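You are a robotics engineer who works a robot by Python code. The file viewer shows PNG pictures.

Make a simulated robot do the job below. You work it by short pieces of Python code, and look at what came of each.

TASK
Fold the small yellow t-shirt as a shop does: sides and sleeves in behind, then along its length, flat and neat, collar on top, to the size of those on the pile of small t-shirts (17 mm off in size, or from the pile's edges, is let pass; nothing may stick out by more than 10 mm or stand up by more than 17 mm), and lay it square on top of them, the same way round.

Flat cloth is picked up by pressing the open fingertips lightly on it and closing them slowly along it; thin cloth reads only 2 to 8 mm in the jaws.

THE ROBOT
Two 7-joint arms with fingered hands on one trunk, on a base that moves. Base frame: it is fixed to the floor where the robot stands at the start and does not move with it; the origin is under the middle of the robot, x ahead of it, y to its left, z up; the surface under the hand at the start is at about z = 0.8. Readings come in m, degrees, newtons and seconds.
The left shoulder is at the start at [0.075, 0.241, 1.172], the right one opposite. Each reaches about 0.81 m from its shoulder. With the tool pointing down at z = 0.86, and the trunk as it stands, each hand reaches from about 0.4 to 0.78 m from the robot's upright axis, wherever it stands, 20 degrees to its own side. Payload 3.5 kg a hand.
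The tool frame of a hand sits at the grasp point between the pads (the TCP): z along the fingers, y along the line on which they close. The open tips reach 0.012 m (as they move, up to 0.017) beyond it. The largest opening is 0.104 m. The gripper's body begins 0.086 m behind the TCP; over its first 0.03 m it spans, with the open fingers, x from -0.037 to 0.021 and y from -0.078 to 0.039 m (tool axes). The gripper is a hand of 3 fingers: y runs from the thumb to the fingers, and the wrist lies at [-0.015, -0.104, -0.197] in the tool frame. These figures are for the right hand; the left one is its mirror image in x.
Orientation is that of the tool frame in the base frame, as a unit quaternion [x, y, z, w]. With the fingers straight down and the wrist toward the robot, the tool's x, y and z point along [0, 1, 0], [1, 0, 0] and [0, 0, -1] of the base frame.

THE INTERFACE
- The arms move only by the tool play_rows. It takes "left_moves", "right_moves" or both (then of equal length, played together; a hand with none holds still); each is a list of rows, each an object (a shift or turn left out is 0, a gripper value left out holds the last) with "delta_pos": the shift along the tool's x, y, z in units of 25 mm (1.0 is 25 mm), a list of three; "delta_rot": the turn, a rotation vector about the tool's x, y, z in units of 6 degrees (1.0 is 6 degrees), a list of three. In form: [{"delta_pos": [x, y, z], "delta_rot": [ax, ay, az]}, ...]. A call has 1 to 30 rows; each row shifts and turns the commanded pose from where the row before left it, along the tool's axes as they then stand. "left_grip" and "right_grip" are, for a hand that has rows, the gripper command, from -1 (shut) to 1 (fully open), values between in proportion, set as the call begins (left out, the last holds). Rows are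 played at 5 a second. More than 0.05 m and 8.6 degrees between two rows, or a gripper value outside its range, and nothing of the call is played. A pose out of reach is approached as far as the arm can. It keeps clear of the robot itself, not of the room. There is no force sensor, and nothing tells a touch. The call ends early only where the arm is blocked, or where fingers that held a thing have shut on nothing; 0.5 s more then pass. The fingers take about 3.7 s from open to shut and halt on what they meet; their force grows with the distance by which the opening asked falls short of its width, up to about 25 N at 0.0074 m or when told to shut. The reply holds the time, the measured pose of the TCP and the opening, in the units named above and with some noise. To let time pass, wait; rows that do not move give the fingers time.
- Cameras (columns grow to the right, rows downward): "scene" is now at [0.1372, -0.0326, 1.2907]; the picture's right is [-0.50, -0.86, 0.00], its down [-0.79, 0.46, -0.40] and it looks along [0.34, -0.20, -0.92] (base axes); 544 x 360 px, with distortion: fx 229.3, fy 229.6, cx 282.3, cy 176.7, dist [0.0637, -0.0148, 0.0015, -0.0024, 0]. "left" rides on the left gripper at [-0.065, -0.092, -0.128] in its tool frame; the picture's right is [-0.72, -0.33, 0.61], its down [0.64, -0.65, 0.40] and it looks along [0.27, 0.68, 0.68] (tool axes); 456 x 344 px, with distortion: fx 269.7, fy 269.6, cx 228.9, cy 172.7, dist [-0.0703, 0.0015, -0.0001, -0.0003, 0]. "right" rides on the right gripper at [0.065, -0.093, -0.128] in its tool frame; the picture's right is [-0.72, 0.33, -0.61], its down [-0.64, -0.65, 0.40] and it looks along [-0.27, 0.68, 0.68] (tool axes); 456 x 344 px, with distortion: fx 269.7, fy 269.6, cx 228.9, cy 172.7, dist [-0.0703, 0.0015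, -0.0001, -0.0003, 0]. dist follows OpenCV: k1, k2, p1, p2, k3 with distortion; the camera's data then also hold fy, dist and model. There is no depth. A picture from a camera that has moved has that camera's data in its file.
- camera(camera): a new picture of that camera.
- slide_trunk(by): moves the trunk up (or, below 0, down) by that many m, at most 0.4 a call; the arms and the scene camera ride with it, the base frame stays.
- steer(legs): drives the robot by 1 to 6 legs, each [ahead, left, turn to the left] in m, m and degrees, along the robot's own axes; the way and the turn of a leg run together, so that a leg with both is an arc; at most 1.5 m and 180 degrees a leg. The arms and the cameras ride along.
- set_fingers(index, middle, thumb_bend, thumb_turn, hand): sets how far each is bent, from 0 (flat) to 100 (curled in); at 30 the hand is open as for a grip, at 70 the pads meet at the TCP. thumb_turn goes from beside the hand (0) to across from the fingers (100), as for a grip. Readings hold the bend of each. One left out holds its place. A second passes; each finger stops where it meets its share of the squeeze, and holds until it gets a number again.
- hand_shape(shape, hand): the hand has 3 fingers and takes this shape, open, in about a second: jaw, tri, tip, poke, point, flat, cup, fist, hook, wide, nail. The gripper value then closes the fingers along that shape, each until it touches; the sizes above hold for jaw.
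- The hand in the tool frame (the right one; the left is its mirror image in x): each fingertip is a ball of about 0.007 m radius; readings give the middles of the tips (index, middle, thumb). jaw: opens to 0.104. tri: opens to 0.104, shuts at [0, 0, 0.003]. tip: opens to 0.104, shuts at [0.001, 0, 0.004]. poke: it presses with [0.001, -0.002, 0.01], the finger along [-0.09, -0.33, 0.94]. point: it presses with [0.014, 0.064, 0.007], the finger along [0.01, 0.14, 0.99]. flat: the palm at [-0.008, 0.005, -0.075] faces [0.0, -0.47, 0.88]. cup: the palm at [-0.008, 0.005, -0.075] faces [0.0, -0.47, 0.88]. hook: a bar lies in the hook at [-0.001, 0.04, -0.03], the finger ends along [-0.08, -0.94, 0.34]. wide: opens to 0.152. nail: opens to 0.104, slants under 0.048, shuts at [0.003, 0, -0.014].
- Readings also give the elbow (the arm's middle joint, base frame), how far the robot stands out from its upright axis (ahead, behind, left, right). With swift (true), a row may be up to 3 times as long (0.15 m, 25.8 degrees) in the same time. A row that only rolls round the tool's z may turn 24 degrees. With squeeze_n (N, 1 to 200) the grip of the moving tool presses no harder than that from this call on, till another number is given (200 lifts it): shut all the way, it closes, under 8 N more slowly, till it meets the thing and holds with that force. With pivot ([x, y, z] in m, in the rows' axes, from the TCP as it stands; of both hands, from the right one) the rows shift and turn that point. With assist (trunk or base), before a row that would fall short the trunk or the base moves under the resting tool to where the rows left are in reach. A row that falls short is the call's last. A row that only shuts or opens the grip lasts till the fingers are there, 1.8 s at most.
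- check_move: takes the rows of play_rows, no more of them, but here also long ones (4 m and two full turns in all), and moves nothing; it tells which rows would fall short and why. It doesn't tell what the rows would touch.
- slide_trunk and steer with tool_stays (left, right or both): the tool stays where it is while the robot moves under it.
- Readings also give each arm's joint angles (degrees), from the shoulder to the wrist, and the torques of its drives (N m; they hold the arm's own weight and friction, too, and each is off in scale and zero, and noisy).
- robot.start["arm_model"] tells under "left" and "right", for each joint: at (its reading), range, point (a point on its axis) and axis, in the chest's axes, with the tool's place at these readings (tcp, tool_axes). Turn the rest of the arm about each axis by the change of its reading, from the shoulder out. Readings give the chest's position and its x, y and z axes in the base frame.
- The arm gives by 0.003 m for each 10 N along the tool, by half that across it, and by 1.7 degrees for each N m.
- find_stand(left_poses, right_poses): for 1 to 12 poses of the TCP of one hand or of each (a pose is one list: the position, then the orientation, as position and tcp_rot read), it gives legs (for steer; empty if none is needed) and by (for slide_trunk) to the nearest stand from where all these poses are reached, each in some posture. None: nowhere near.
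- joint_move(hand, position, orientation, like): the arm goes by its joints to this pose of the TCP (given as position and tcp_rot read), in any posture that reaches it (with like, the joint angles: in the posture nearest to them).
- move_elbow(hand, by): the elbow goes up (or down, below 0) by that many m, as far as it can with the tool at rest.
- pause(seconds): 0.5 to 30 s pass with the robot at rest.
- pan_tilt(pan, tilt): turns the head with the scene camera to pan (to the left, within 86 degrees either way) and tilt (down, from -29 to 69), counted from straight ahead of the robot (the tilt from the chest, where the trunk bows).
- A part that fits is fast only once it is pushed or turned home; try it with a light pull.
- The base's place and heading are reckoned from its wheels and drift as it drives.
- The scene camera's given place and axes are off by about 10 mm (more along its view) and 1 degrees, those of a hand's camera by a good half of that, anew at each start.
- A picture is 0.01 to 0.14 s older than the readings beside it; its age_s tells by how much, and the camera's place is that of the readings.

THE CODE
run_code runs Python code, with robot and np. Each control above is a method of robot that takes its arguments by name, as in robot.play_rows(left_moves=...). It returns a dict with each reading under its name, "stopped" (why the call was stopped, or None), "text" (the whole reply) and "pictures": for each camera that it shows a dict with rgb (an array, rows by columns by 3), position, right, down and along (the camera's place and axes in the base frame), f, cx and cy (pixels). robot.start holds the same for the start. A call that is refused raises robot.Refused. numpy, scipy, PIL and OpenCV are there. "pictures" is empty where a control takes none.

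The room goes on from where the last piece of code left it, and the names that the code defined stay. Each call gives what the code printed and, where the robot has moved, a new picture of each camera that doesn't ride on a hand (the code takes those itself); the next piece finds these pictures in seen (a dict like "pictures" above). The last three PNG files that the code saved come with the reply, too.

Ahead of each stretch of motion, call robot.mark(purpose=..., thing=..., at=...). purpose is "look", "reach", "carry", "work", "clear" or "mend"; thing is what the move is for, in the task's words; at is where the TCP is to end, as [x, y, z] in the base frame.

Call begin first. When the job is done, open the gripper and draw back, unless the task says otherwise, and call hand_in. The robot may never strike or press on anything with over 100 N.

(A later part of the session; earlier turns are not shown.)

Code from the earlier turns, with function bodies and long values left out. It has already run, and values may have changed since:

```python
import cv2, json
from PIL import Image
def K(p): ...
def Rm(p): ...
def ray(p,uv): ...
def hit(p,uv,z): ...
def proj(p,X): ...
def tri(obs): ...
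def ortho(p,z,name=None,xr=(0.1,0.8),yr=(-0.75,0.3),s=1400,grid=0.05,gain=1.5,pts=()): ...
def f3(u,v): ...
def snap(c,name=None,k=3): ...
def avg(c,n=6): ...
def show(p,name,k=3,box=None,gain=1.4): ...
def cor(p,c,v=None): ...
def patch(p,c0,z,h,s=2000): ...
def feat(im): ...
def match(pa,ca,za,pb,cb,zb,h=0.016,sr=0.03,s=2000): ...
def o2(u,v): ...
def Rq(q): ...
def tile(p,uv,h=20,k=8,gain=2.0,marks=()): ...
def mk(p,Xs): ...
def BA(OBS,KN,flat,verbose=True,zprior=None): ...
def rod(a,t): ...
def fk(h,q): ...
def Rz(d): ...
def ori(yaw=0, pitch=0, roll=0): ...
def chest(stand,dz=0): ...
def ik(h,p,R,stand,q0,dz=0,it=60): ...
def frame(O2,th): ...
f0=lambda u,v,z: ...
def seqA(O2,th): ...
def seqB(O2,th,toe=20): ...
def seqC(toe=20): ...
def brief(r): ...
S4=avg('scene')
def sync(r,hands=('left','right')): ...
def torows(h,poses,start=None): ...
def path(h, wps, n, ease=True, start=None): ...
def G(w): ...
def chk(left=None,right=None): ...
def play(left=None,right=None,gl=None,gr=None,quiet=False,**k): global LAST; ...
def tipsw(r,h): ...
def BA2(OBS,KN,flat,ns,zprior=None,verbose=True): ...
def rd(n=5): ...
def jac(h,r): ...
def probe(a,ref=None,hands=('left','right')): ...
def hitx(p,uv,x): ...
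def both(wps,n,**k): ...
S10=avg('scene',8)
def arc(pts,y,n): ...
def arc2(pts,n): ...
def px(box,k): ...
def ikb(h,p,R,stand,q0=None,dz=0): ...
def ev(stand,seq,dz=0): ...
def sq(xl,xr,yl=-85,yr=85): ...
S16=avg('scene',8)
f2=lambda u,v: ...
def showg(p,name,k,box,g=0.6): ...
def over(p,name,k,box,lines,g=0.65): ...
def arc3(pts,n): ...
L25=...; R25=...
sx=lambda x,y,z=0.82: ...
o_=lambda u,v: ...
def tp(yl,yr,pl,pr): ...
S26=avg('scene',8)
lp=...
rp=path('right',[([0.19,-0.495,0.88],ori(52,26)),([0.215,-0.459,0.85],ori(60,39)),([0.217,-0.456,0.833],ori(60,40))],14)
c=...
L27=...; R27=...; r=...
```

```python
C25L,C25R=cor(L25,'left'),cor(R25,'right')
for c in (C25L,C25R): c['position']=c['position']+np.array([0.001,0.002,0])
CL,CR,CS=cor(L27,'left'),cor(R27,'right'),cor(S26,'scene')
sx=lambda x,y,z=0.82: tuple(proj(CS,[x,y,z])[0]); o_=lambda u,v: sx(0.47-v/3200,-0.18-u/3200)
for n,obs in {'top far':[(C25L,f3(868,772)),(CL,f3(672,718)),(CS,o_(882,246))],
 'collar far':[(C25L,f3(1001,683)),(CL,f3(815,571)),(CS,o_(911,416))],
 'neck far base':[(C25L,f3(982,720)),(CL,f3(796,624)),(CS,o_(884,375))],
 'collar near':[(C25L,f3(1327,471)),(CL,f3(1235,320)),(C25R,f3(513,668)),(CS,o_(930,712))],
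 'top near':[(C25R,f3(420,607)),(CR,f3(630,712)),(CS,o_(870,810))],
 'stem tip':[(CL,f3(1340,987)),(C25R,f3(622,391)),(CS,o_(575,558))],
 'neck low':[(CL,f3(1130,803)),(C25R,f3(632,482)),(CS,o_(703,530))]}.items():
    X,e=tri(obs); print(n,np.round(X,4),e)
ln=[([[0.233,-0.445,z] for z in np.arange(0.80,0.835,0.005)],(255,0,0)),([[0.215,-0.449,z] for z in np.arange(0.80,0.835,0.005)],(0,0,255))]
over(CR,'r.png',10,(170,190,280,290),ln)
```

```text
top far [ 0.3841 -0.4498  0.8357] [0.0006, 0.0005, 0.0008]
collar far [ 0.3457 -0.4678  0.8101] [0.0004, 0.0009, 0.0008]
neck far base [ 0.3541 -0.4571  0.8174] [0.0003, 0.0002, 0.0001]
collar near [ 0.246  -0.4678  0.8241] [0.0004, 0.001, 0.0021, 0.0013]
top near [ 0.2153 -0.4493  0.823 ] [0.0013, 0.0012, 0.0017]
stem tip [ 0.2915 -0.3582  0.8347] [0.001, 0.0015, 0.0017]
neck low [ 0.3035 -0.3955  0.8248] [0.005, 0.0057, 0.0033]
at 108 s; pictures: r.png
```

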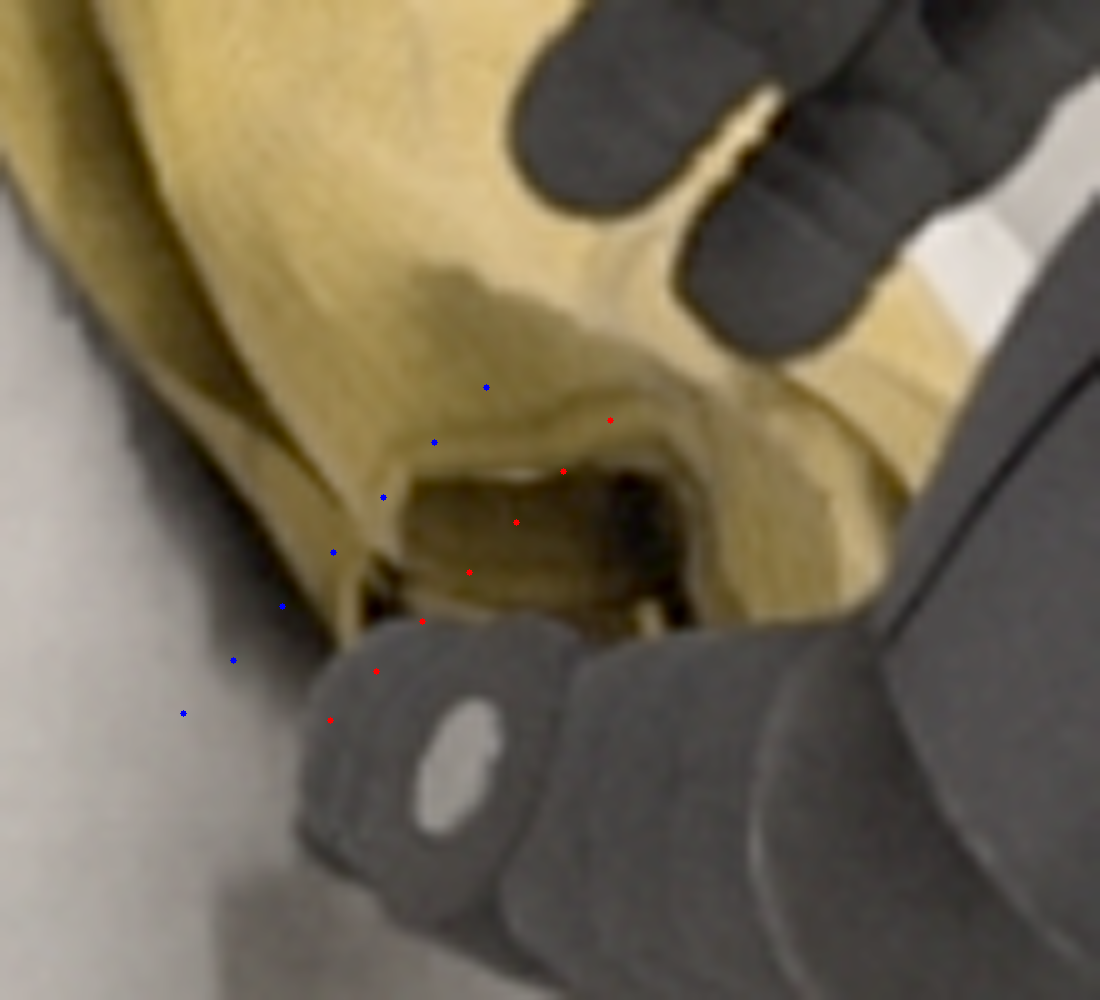

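```python
PL,PR=np.array([0.375,-0.435,0.836]),np.array([0.229,-0.432,0.834]); RL,RR=ori(-80,-25),ori(60,40)
r=play(path('left',[([0.374,-0.453,0.836],RL),(PL,RL)],5),path('right',[(PR,RR)],5),quiet=True)
R28=avg('right',3); L28=avg('left',3)
r=play([(PL,RL)],[(PR,RR)],gl=-1,gr=-1,quiet=True); probe(r)
R29=avg('right',4); L29=avg('left',4)
def crop(p,box,k,g=0.7):
    a=p['rgb'][box[1]:box[3],box[0]:box[2]]/255.
    return cv2.resize((np.clip(a*1.5,0,1)**g*255).astype(np.uint8),None,fx=k,fy=k,interpolation=cv2.INTER_CUBIC)
Image.fromarray(np.hstack([crop(p,(160,170,300,310),5) for p in(R28,R29)])).save('r.png')
Image.fromarray(np.hstack([crop(p,(180,160,320,300),5) for p in(L28,L29)])).save('l.png')
```

```text
left pos [0.3752, -0.4351, 0.8357] err mm [ 0.2 -0.1 -0.3] deg [-0.2 -0.   0.1] w 0.0302
right pos [0.2291, -0.4319, 0.8342] err mm [0.1 0.1 0.2] deg [-0.2  0.1  0.2] w 0.0307
NOTE ["left joints allow a turn about the tool's z of: [70.0, -110.0]", "right joints allow a turn about the tool's z of: [80.0, -240.0]"]
left pos [0.3752, -0.4351, 0.8356] err mm [ 0.2 -0.1 -0.4] deg [-0.2 -0.   0.1] w 0.0
right pos [0.2291, -0.432, 0.8342] err mm [0.1 0.  0.2] deg [-0.2  0.1  0.2] w 0.0
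NOTE ["left joints allow a turn about the tool's z of: [70.0, -110.0]", "right joints allow a turn about the tool's z of: [80.0, -240.0]"]
   left tipz [3.8 4.7 4. ] tipy [ 2.4 -0.3 -8.8] low [0.8241 0.8245 0.8287]
   right tipz [3.9 3.6 3.6] tipy [ 2.7  1.8 -9. ] low [0.8259 0.8256 0.8187]
at 114 s; pictures: scene, r.png, l.png
```

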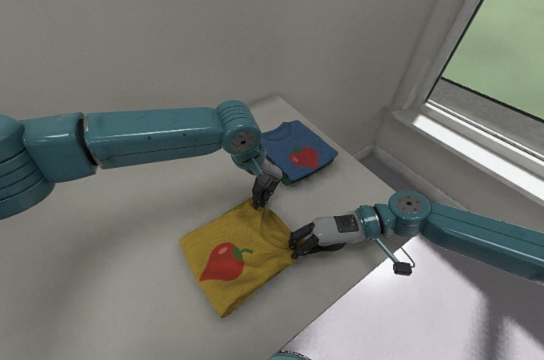

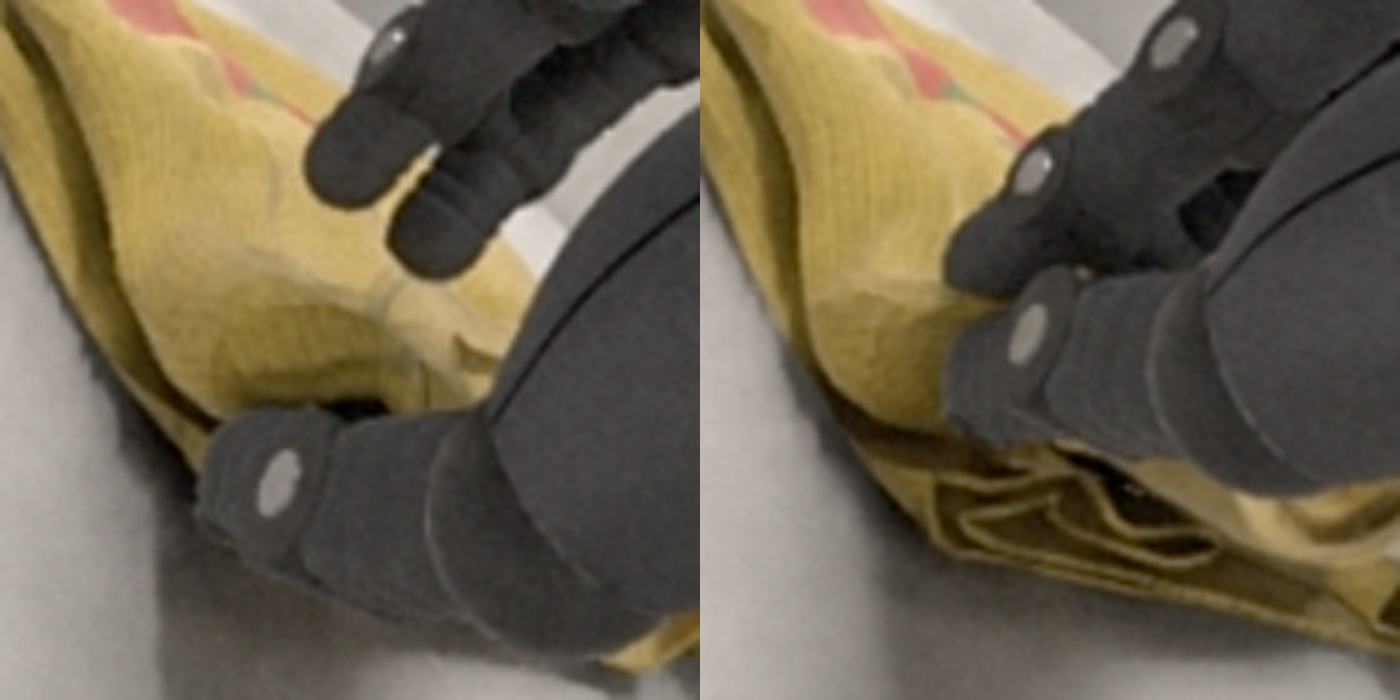

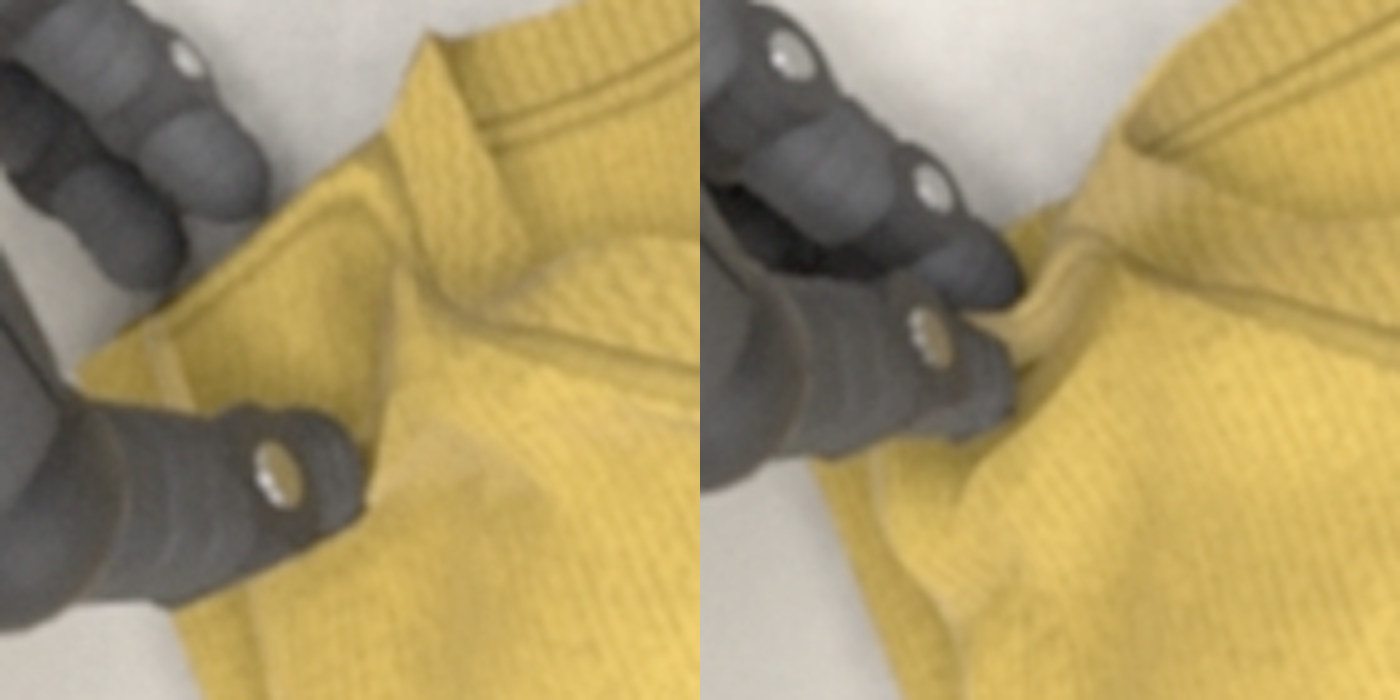

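```python
robot.mark(purpose='mend',thing='small yellow t-shirt (square the upper half on the lower)',at=[0.396,-0.432,0.836])
r=play(path('left',[([0.377,-0.43,0.868],ori(-80,-24))],4),path('right',[([0.229,-0.43,0.866],ori(60,38))],4),quiet=True); probe(r)
R30=avg('right',3); L30=avg('left',3); showg(R30,'r.png',3,(0,0,456,344),0.8); show(L30,'l.png',2)
```

```text
left pos [0.3772, -0.4305, 0.8681] err mm [ 0.2 -0.5  0.1] deg [-0.  -0.   0.1] w 0.0
right pos [0.229, -0.4298, 0.8664] err mm [0.  0.2 0.4] deg [0.2 0.1 0.1] w 0.0
NOTE ["left joints allow a turn about the tool's z of: [70.0, -110.0]", "right joints allow a turn about the tool's z of: [30.0, -240.0]"]
   left tipz [4.9 4.6 3.6] tipy [-0.1  0.4 -8.5] low [0.8567 0.8567 0.8613]
   right tipz [3.9 3.6 4.1] tipy [ 2.7  1.8 -8. ] low [0.858  0.8577 0.8512]
at 116 s; pictures: scene, r.png, l.png
```

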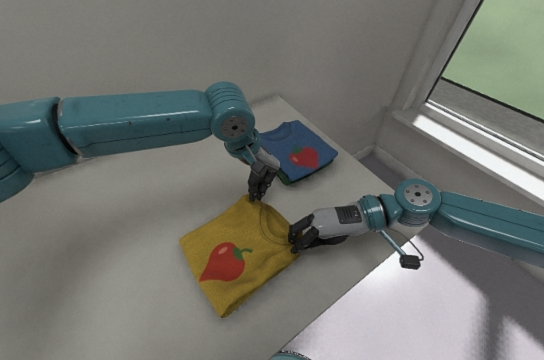

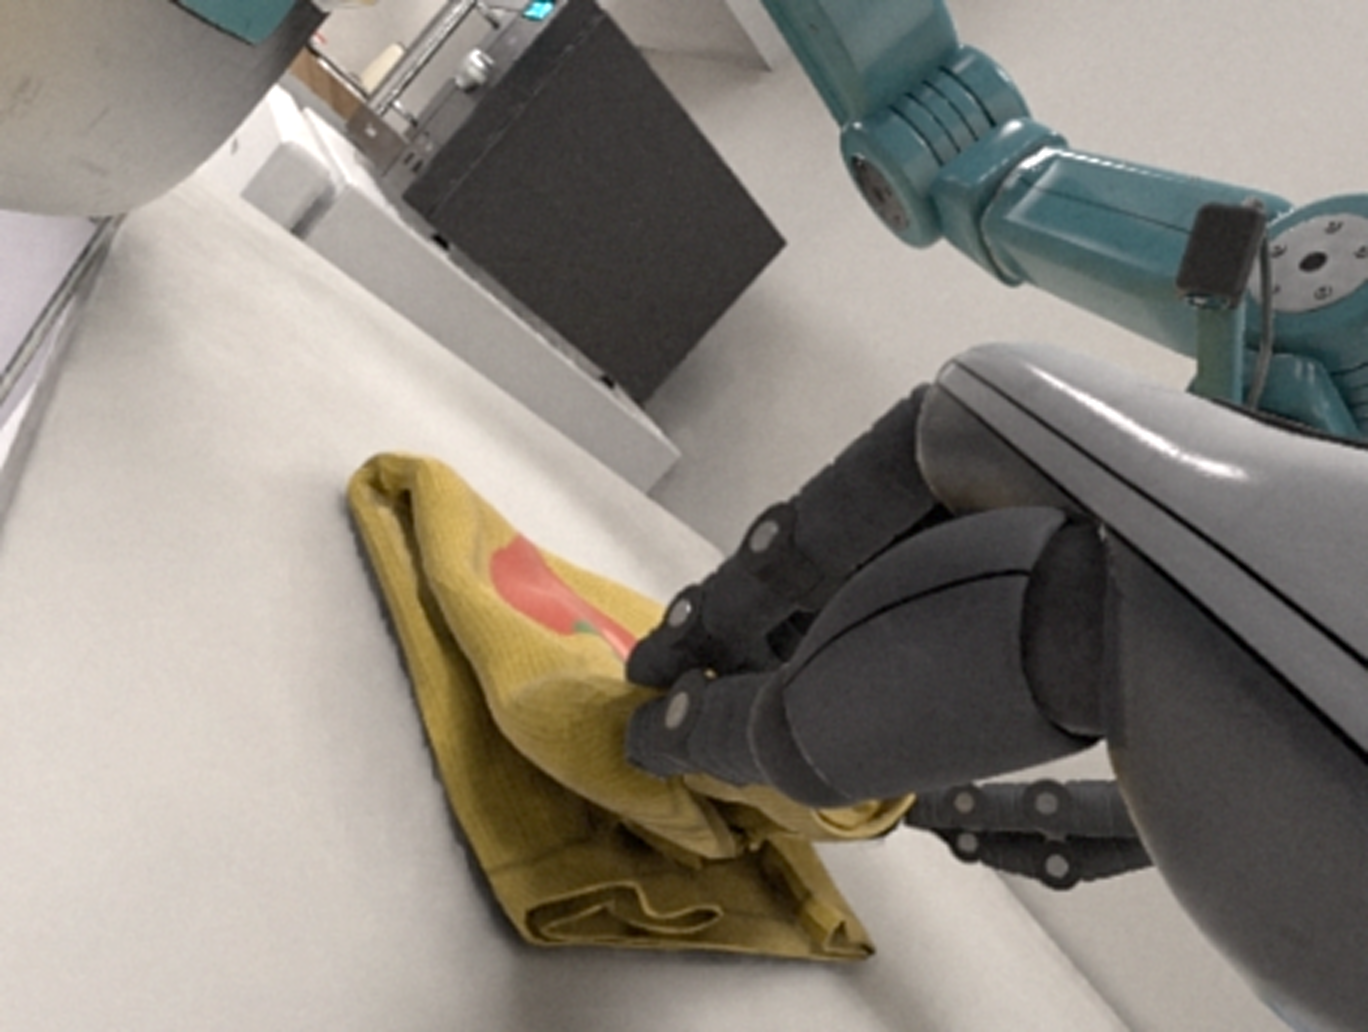

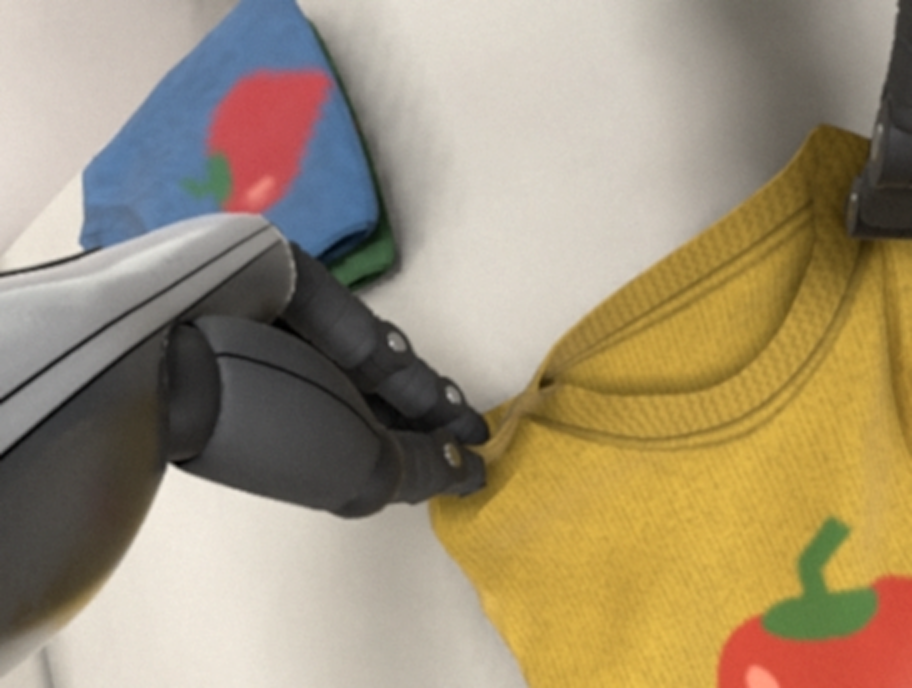

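```python
lp=path('left',[([0.38,-0.41,0.915],ori(-80,-20)),([0.392,-0.378,0.958],ori(-78,-16))],10)
rp=path('right',[([0.231,-0.416,0.915],ori(62,33)),([0.243,-0.391,0.96],ori(66,28))],10)
r=play(lp,rp,quiet=True); probe(r)
S31=avg('scene',6); R31=avg('right',3); L31=avg('left',3); showg(R31,'r.png',3,(0,0,456,344),0.8); show(L31,'l.png',2)
ortho(cor(S31,'scene'),0.81,'o.png',xr=(0.17,0.47),yr=(-0.55,-0.18),s=3200,grid=0.02,gain=1.7);
```

```text
left pos [0.3924, -0.378, 0.958] err mm [0.4 0.  0. ] deg [-0.  -0.2 -0.1] w 0.0
right pos [0.2429, -0.3906, 0.9601] err mm [-0.1  0.4  0.1] deg [-0.1 -0.  -0.2] w 0.0
NOTE ["left joints allow a turn about the tool's z of: [120.0, -160.0]", "right joints allow a turn about the tool's z of: [10.0, -170.0]"]
   left tipz [4.9 4.6 3.6] tipy [-0.1  0.4 -8.5] low [0.9463 0.9465 0.9499]
   right tipz [3.9 3.6 4.1] tipy [ 2.7  1.8 -8. ] low [0.9509 0.9508 0.9457]
at 118 s; pictures: scene, r.png, l.png, o.png
```

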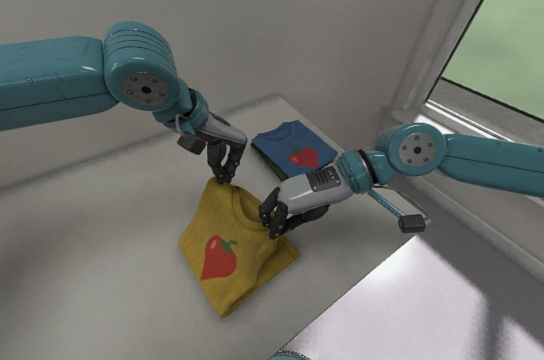

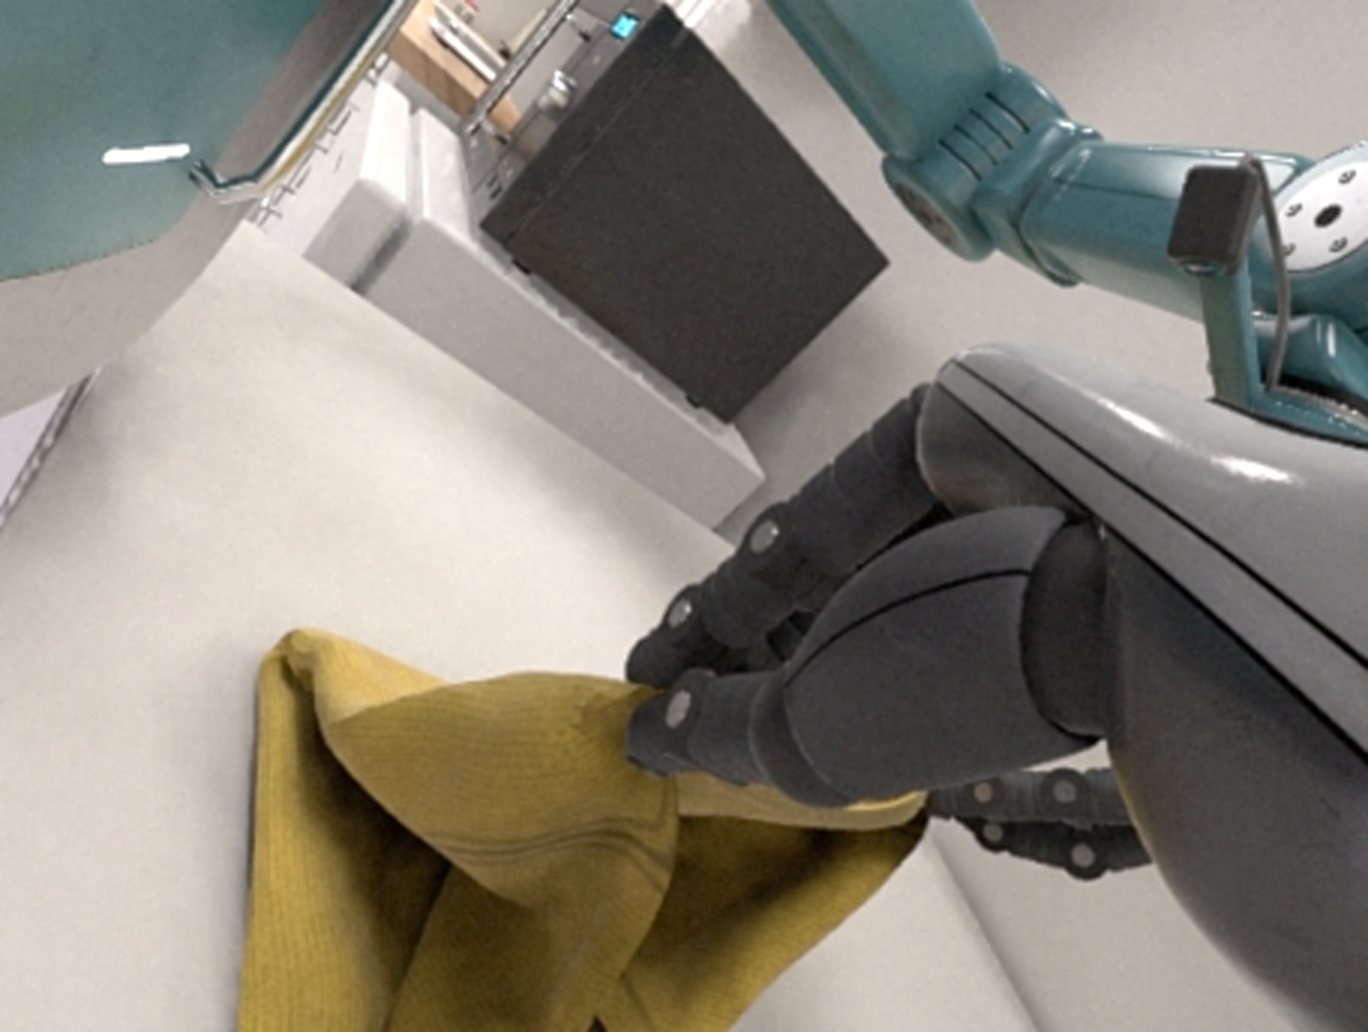

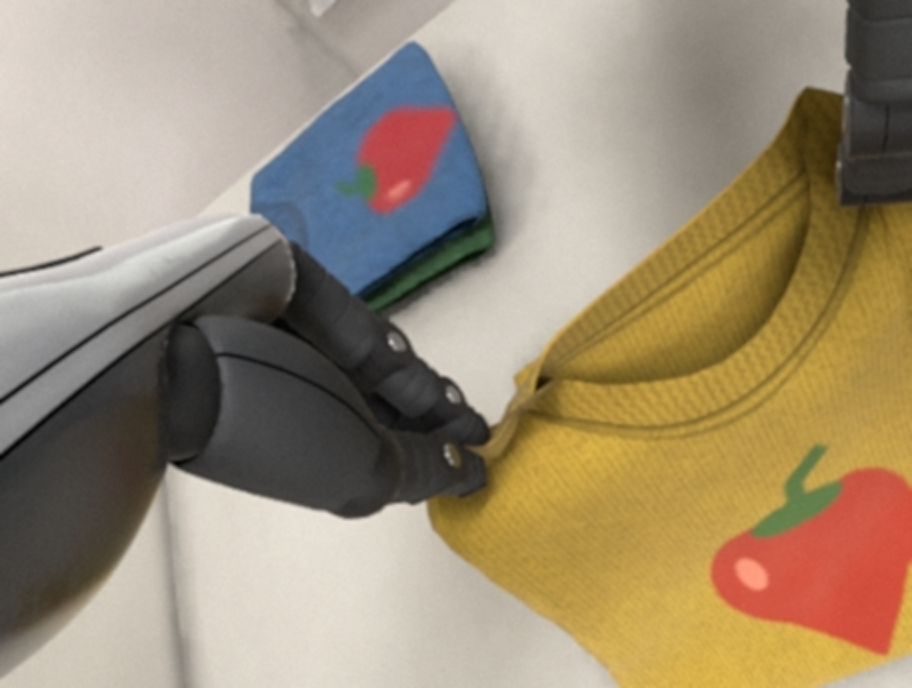

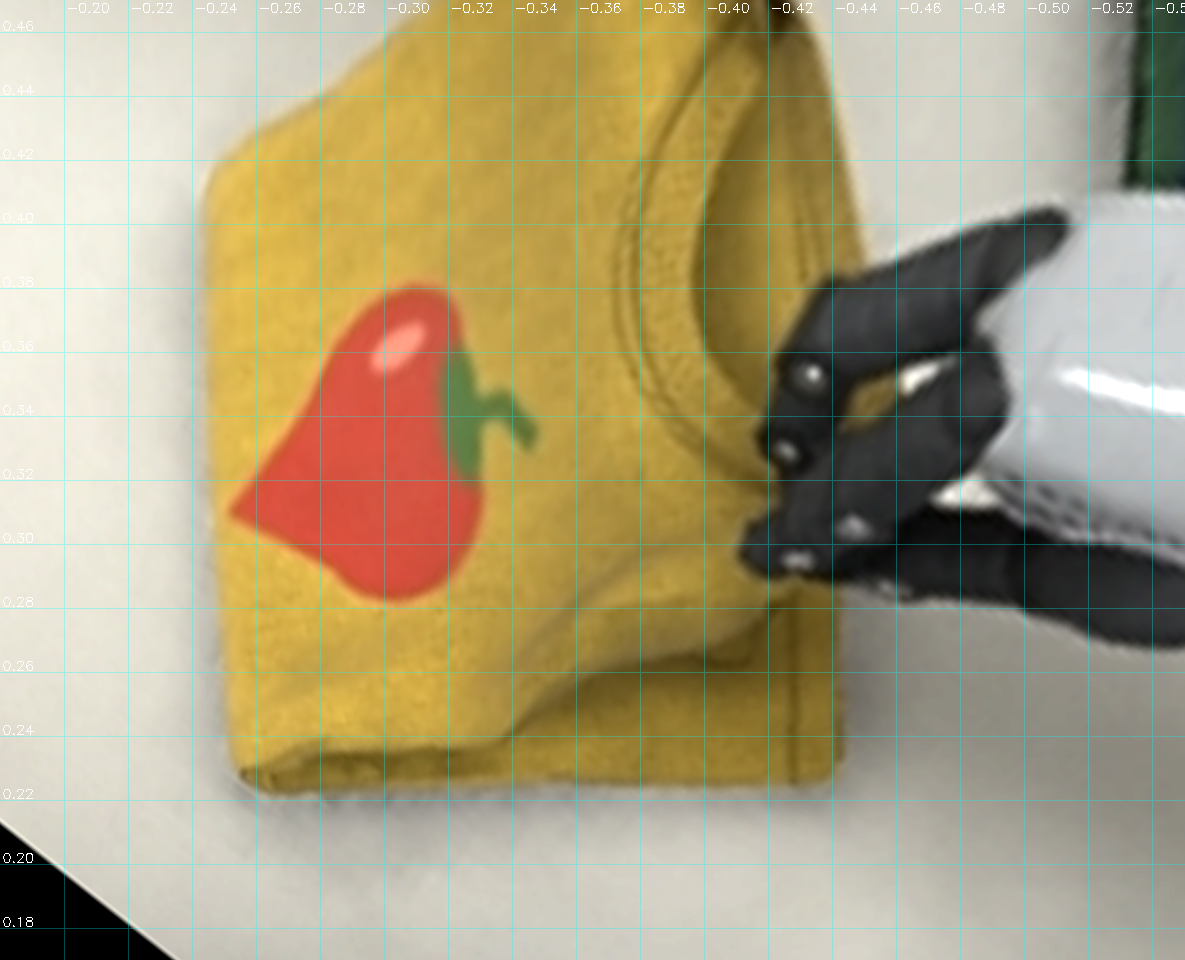

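```python
lp=path('left',[([0.398,-0.402,0.922],ori(-78,-18)),([0.398,-0.422,0.882],ori(-78,-22)),([0.397,-0.434,0.85],ori(-78,-26)),([0.396,-0.437,0.833],ori(-78,-28))],13)
rp=path('right',[([0.246,-0.414,0.922],ori(66,32)),([0.245,-0.433,0.882],ori(66,36)),([0.244,-0.443,0.85],ori(66,39)),([0.243,-0.445,0.832],ori(66,40))],13)
r=play(lp,rp,quiet=True); probe(r)
S32=avg('scene',8); R32=avg('right',3); L32=avg('left',3); showg(R32,'r.png',3,(0,0,456,344),0.8); show(L32,'l.png',2)
ortho(cor(S32,'scene'),0.82,'o.png',xr=(0.17,0.47),yr=(-0.55,-0.18),s=3200,grid=0.02,gain=1.7);
```

```text
left pos [0.3962, -0.4375, 0.8332] err mm [ 0.2 -0.5  0.2] deg [-0.2 -0.1 -0.2] w 0.0
right pos [0.2426, -0.4455, 0.8323] err mm [-0.4 -0.5  0.3] deg [-0.3  0.2  0.1] w 0.0
NOTE ["left joints allow a turn about the tool's z of: [50.0, -100.0]", "right joints allow a turn about the tool's z of: [90.0, -130.0]"]
   left tipz [3.9 4.6 3.7] tipy [ 1.8  0.4 -6.9] low [0.8219 0.822  0.8261]
   right tipz [3.9 3.6 4.1] tipy [ 2.7  1.8 -8. ] low [0.824  0.8237 0.817 ]
at 122 s; pictures: scene, r.png, l.png, o.png
```

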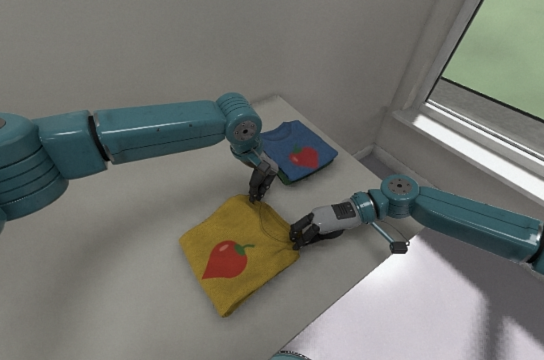

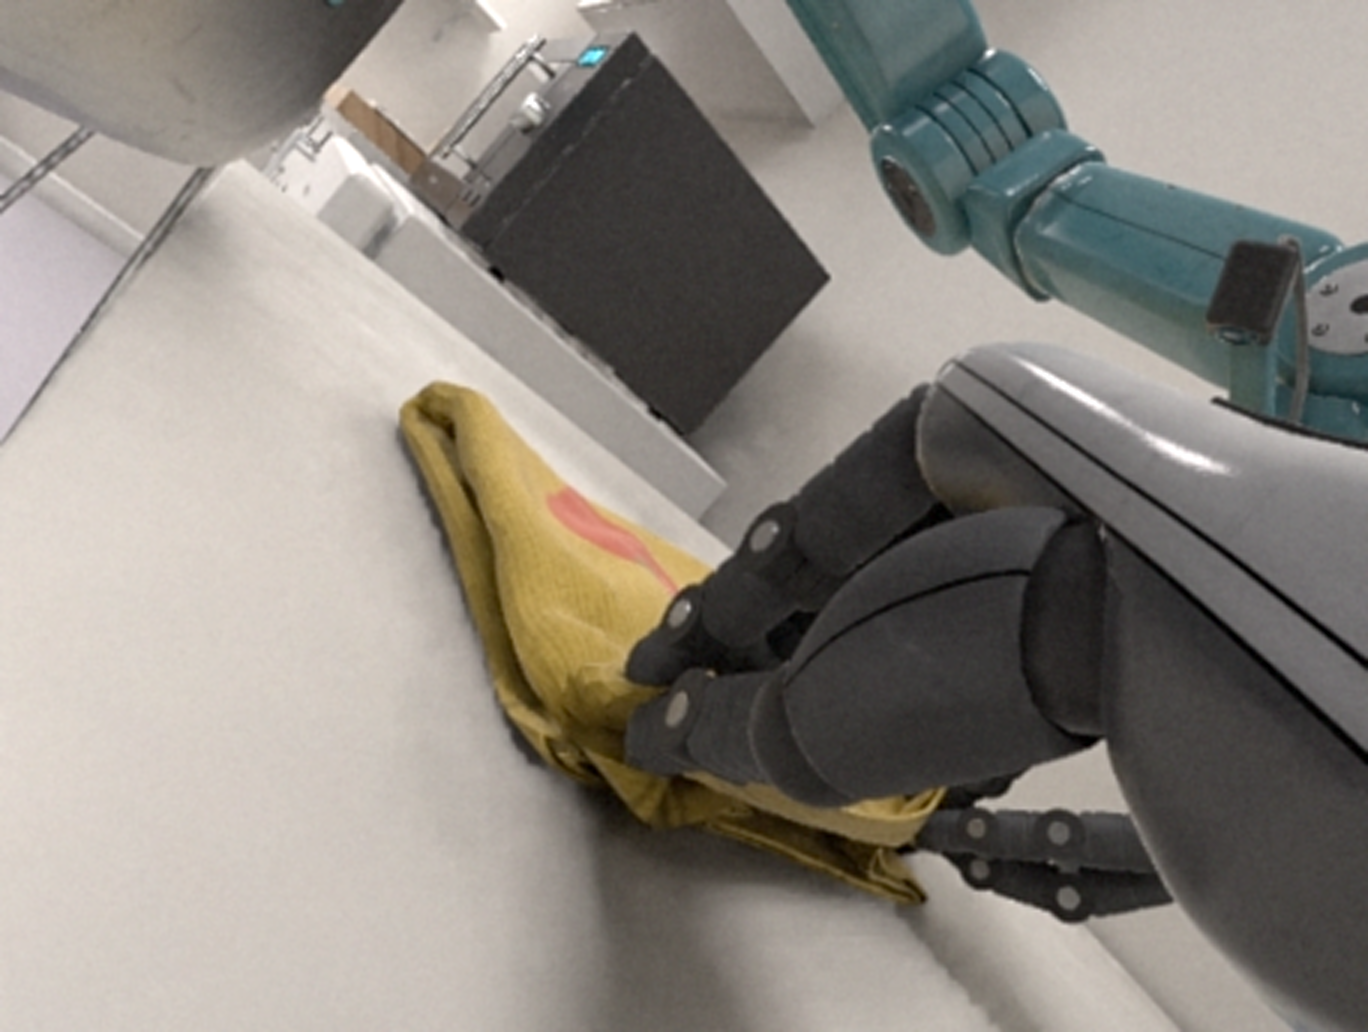

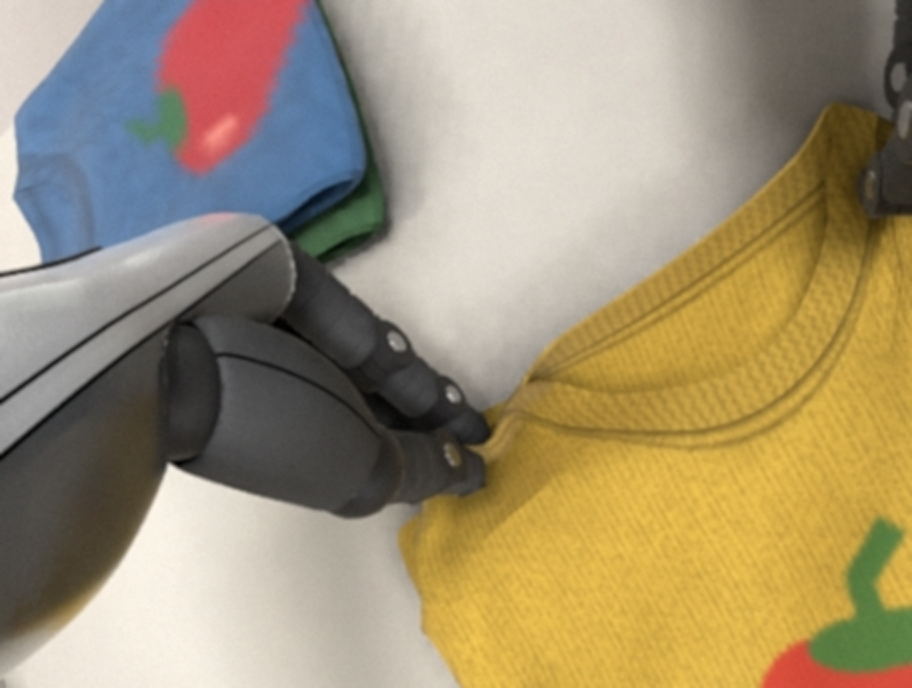

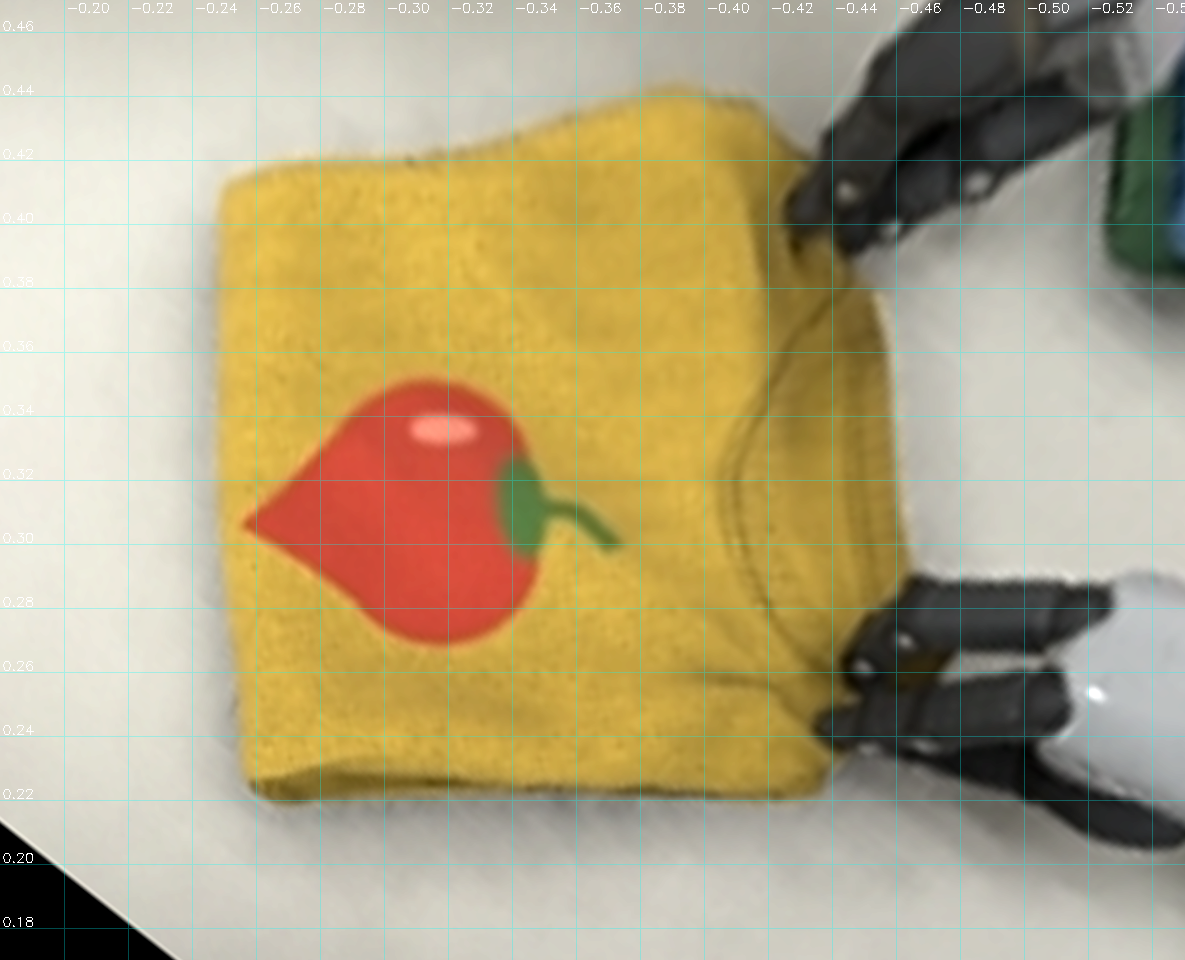

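```python
R32=avg('right',8); L32=avg('left',8); S32=avg('scene',10)
CL,CR,CS=cor(L32,'left'),cor(R32,'right'),cor(S32,'scene')
ln=[([[x,-0.445,0.802] for x in np.arange(0.22,0.425,0.02)],(255,0,0)),([[x,-0.465,0.802] for x in np.arange(0.22,0.425,0.02)],(0,0,255))]
over(CR,'r.png',8,(155,205,330,320),ln)
ln=[([[0.417,y,0.808] for y in np.arange(-0.445,-0.3,0.02)],(255,0,0)),([[0.417,y,0.84] for y in np.arange(-0.445,-0.3,0.02)],(0,0,255)),([[0.437,y,0.82] for y in np.arange(-0.445,-0.3,0.02)],(0,160,0))]
over(CL,'l.png',6,(160,180,330,344),ln,0.9)
over(CS,'s.png',9,(170,180,310,320),ln,0.9)
```

```text
at 122 s; pictures: r.png, l.png, s.png
```

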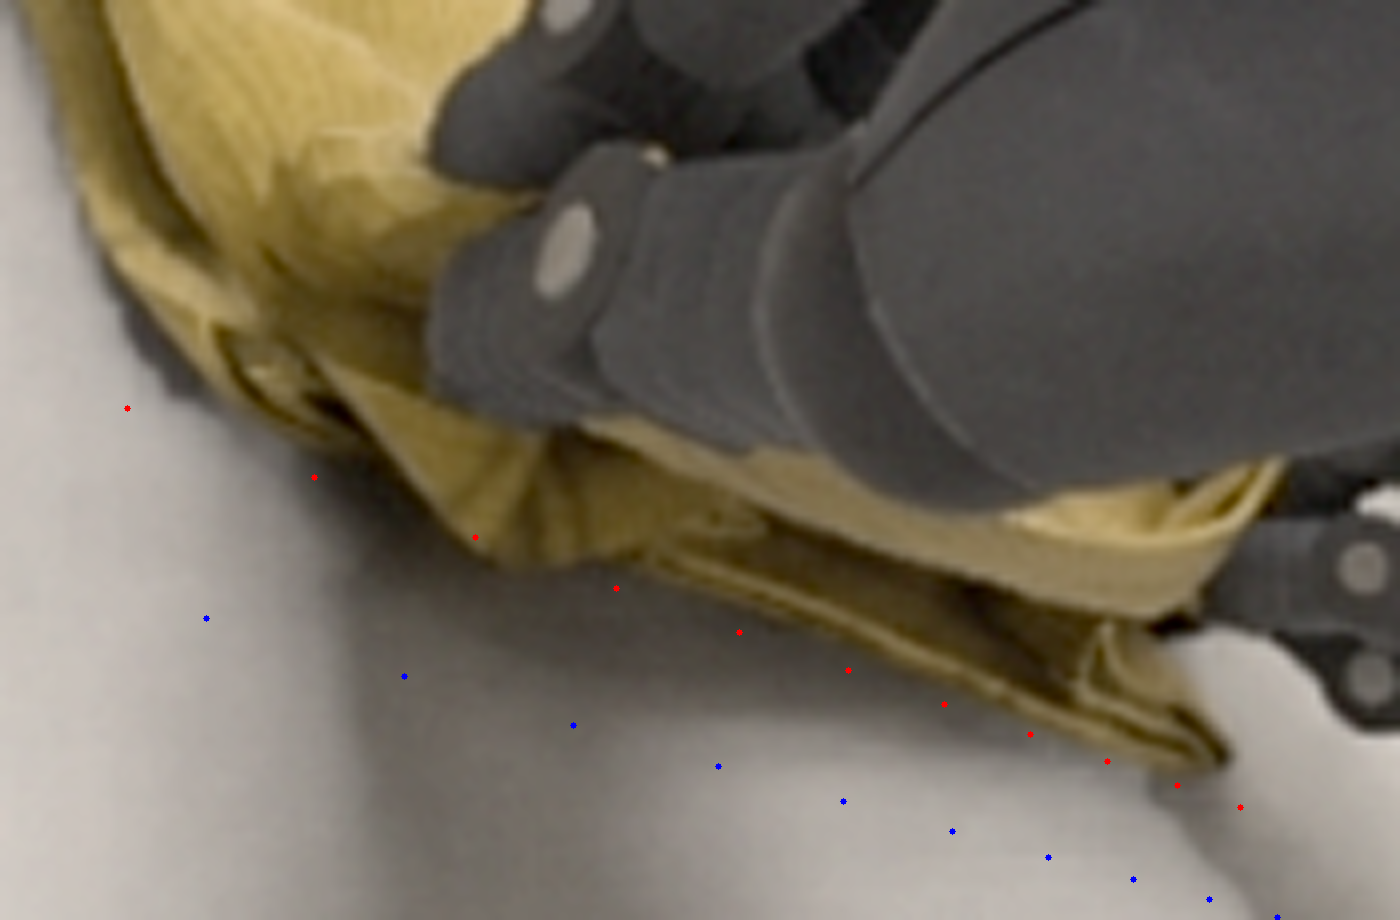

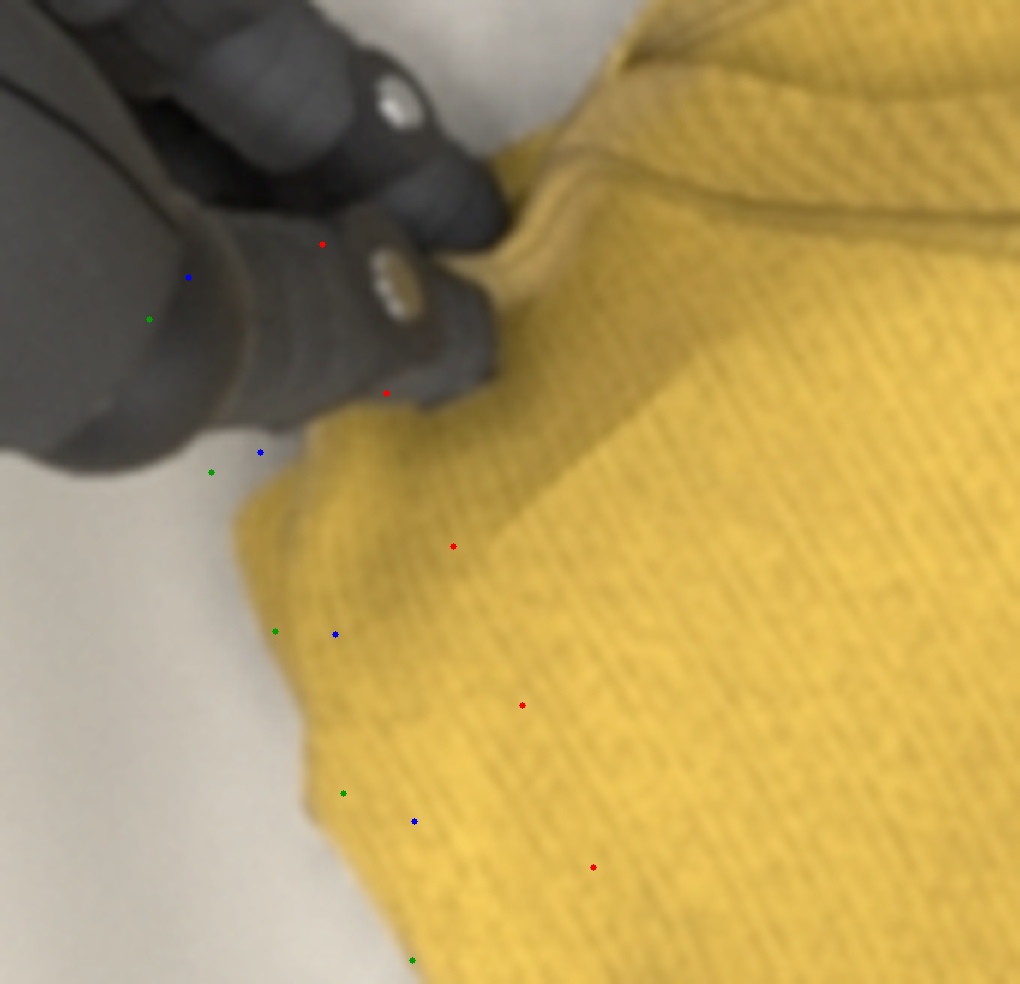

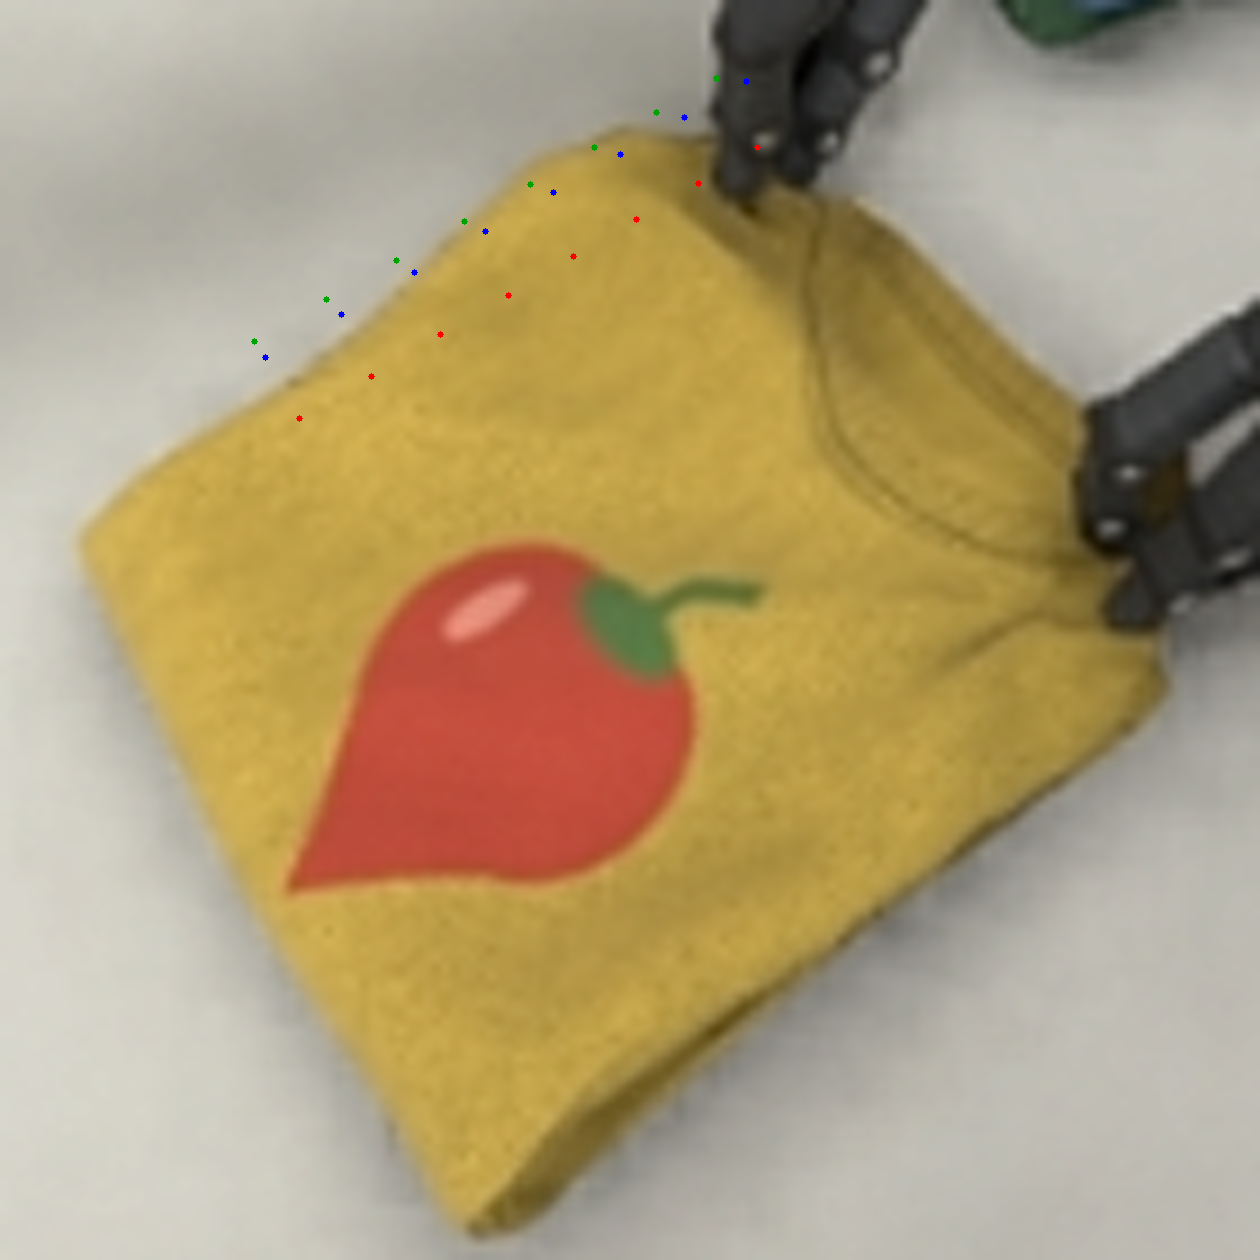

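```python
robot.mark(purpose='mend',thing='small yellow t-shirt (open the length fold to smooth the sleeves)',at=[0.396,-0.01,0.833])
lp=path('left',[([0.396,-0.42,0.89],ori(-78,-20)),([0.396,-0.375,0.955],ori(-80,-10)),([0.396,-0.31,0.995],ori(-82,0))],12)
rp=path('right',[([0.243,-0.428,0.89],ori(66,33)),([0.243,-0.383,0.955],ori(67,24)),([0.243,-0.316,0.995],ori(68,15))],12)
c=chk(lp,rp)
if 'every row is in reach' in c['text']:
    r=play(lp,rp,quiet=True)
    r=robot.steer(legs=[[-0.053,-0.052,32.4]],tool_stays='both'); LAST=r; print(r['text'])
    R33=avg('right',2); showg(R33,'r.png',2,(0,0,456,344),0.8)
```

```text
every row is in reach
left fingertips at the last pose, as now bent (base frame): [[0.391, -0.313, 0.991], [0.407, -0.31, 0.99], [0.396, -0.303, 0.991]]
right fingertips at the last pose, as now bent (base frame): [[0.238, -0.31, 0.992], [0.254, -0.317, 0.992], [0.24, -0.322, 0.989]]
left pos [0.3958, -0.3102, 0.9945] err mm [-0.2 -0.2 -0.5] deg [ 0.2 -0.1 -0.1] w 0.0
right pos [0.2424, -0.3161, 0.9948] err mm [-0.6 -0.1 -0.2] deg [ 0.   0.2 -0.2] w 0.0
NOTE ["left joints allow a turn about the tool's z of: [200.0, -170.0]", "right joints allow a turn about the tool's z of: [30.0, -190.0]"]
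t: 130.0
left_position: [0.395, -0.3095, 0.9948]
left_tcp_rot: [0.998, 0.071, 0.0, 0.0]
left_gripper_width: 0.0
left_shape: jaw
left_bend: [70.0, 71.0, 70.0, 100.0]
left_fingertips: [[-0.0056, 0.0015, 0.0038], [0.0107, 0.0004, 0.0046], [0.0002, -0.008, 0.004]]
left_joint angles: [95.4, 19.7, -81.8, 91.0, 90.7, -60.3, -6.2]
left_joint torques: [8.2, -1.82, 9.45, -0.48, -0.02, 0.83, 0.21]
left_elbow: [0.303, 0.058, 1.159]
right_position: [0.2422, -0.3158, 0.9951]
right_tcp_rot: [0.187, 0.974, 0.127, 0.026]
right_gripper_width: 0.0
right_shape: jaw
right_bend: [69.0, 71.0, 70.0, 100.0]
right_fingertips: [[0.0077, 0.0027, 0.0039], [-0.0109, 0.0018, 0.0036], [0.0, -0.008, 0.0041]]
right_joint angles: [91.3, 59.1, -85.2, 142.2, 75.2, -41.0, 13.8]
right_joint torques: [9.61, 0.26, 4.33, 0.39, 0.02, 0.83, -0.01]
right_elbow: [0.11, -0.727, 1.151]
trunk travel left (down, up): [-0.269, 0.485]
robot x, y, heading: [-0.0909, -0.2191, -5.5]
stands out: [0.54, 0.24, 0.38, 0.55]
chest position: [-0.0395, -0.2256, 1.1754]
chest axes: [[0.9835, -0.0963, -0.1532], [0.0975, 0.9952, 0.0001], [0.1524, -0.015, 0.9882]]
head pan, tilt: [-5.1, 50.0]
cut short: leg 1
at 131 s; pictures: scene, r.png
```

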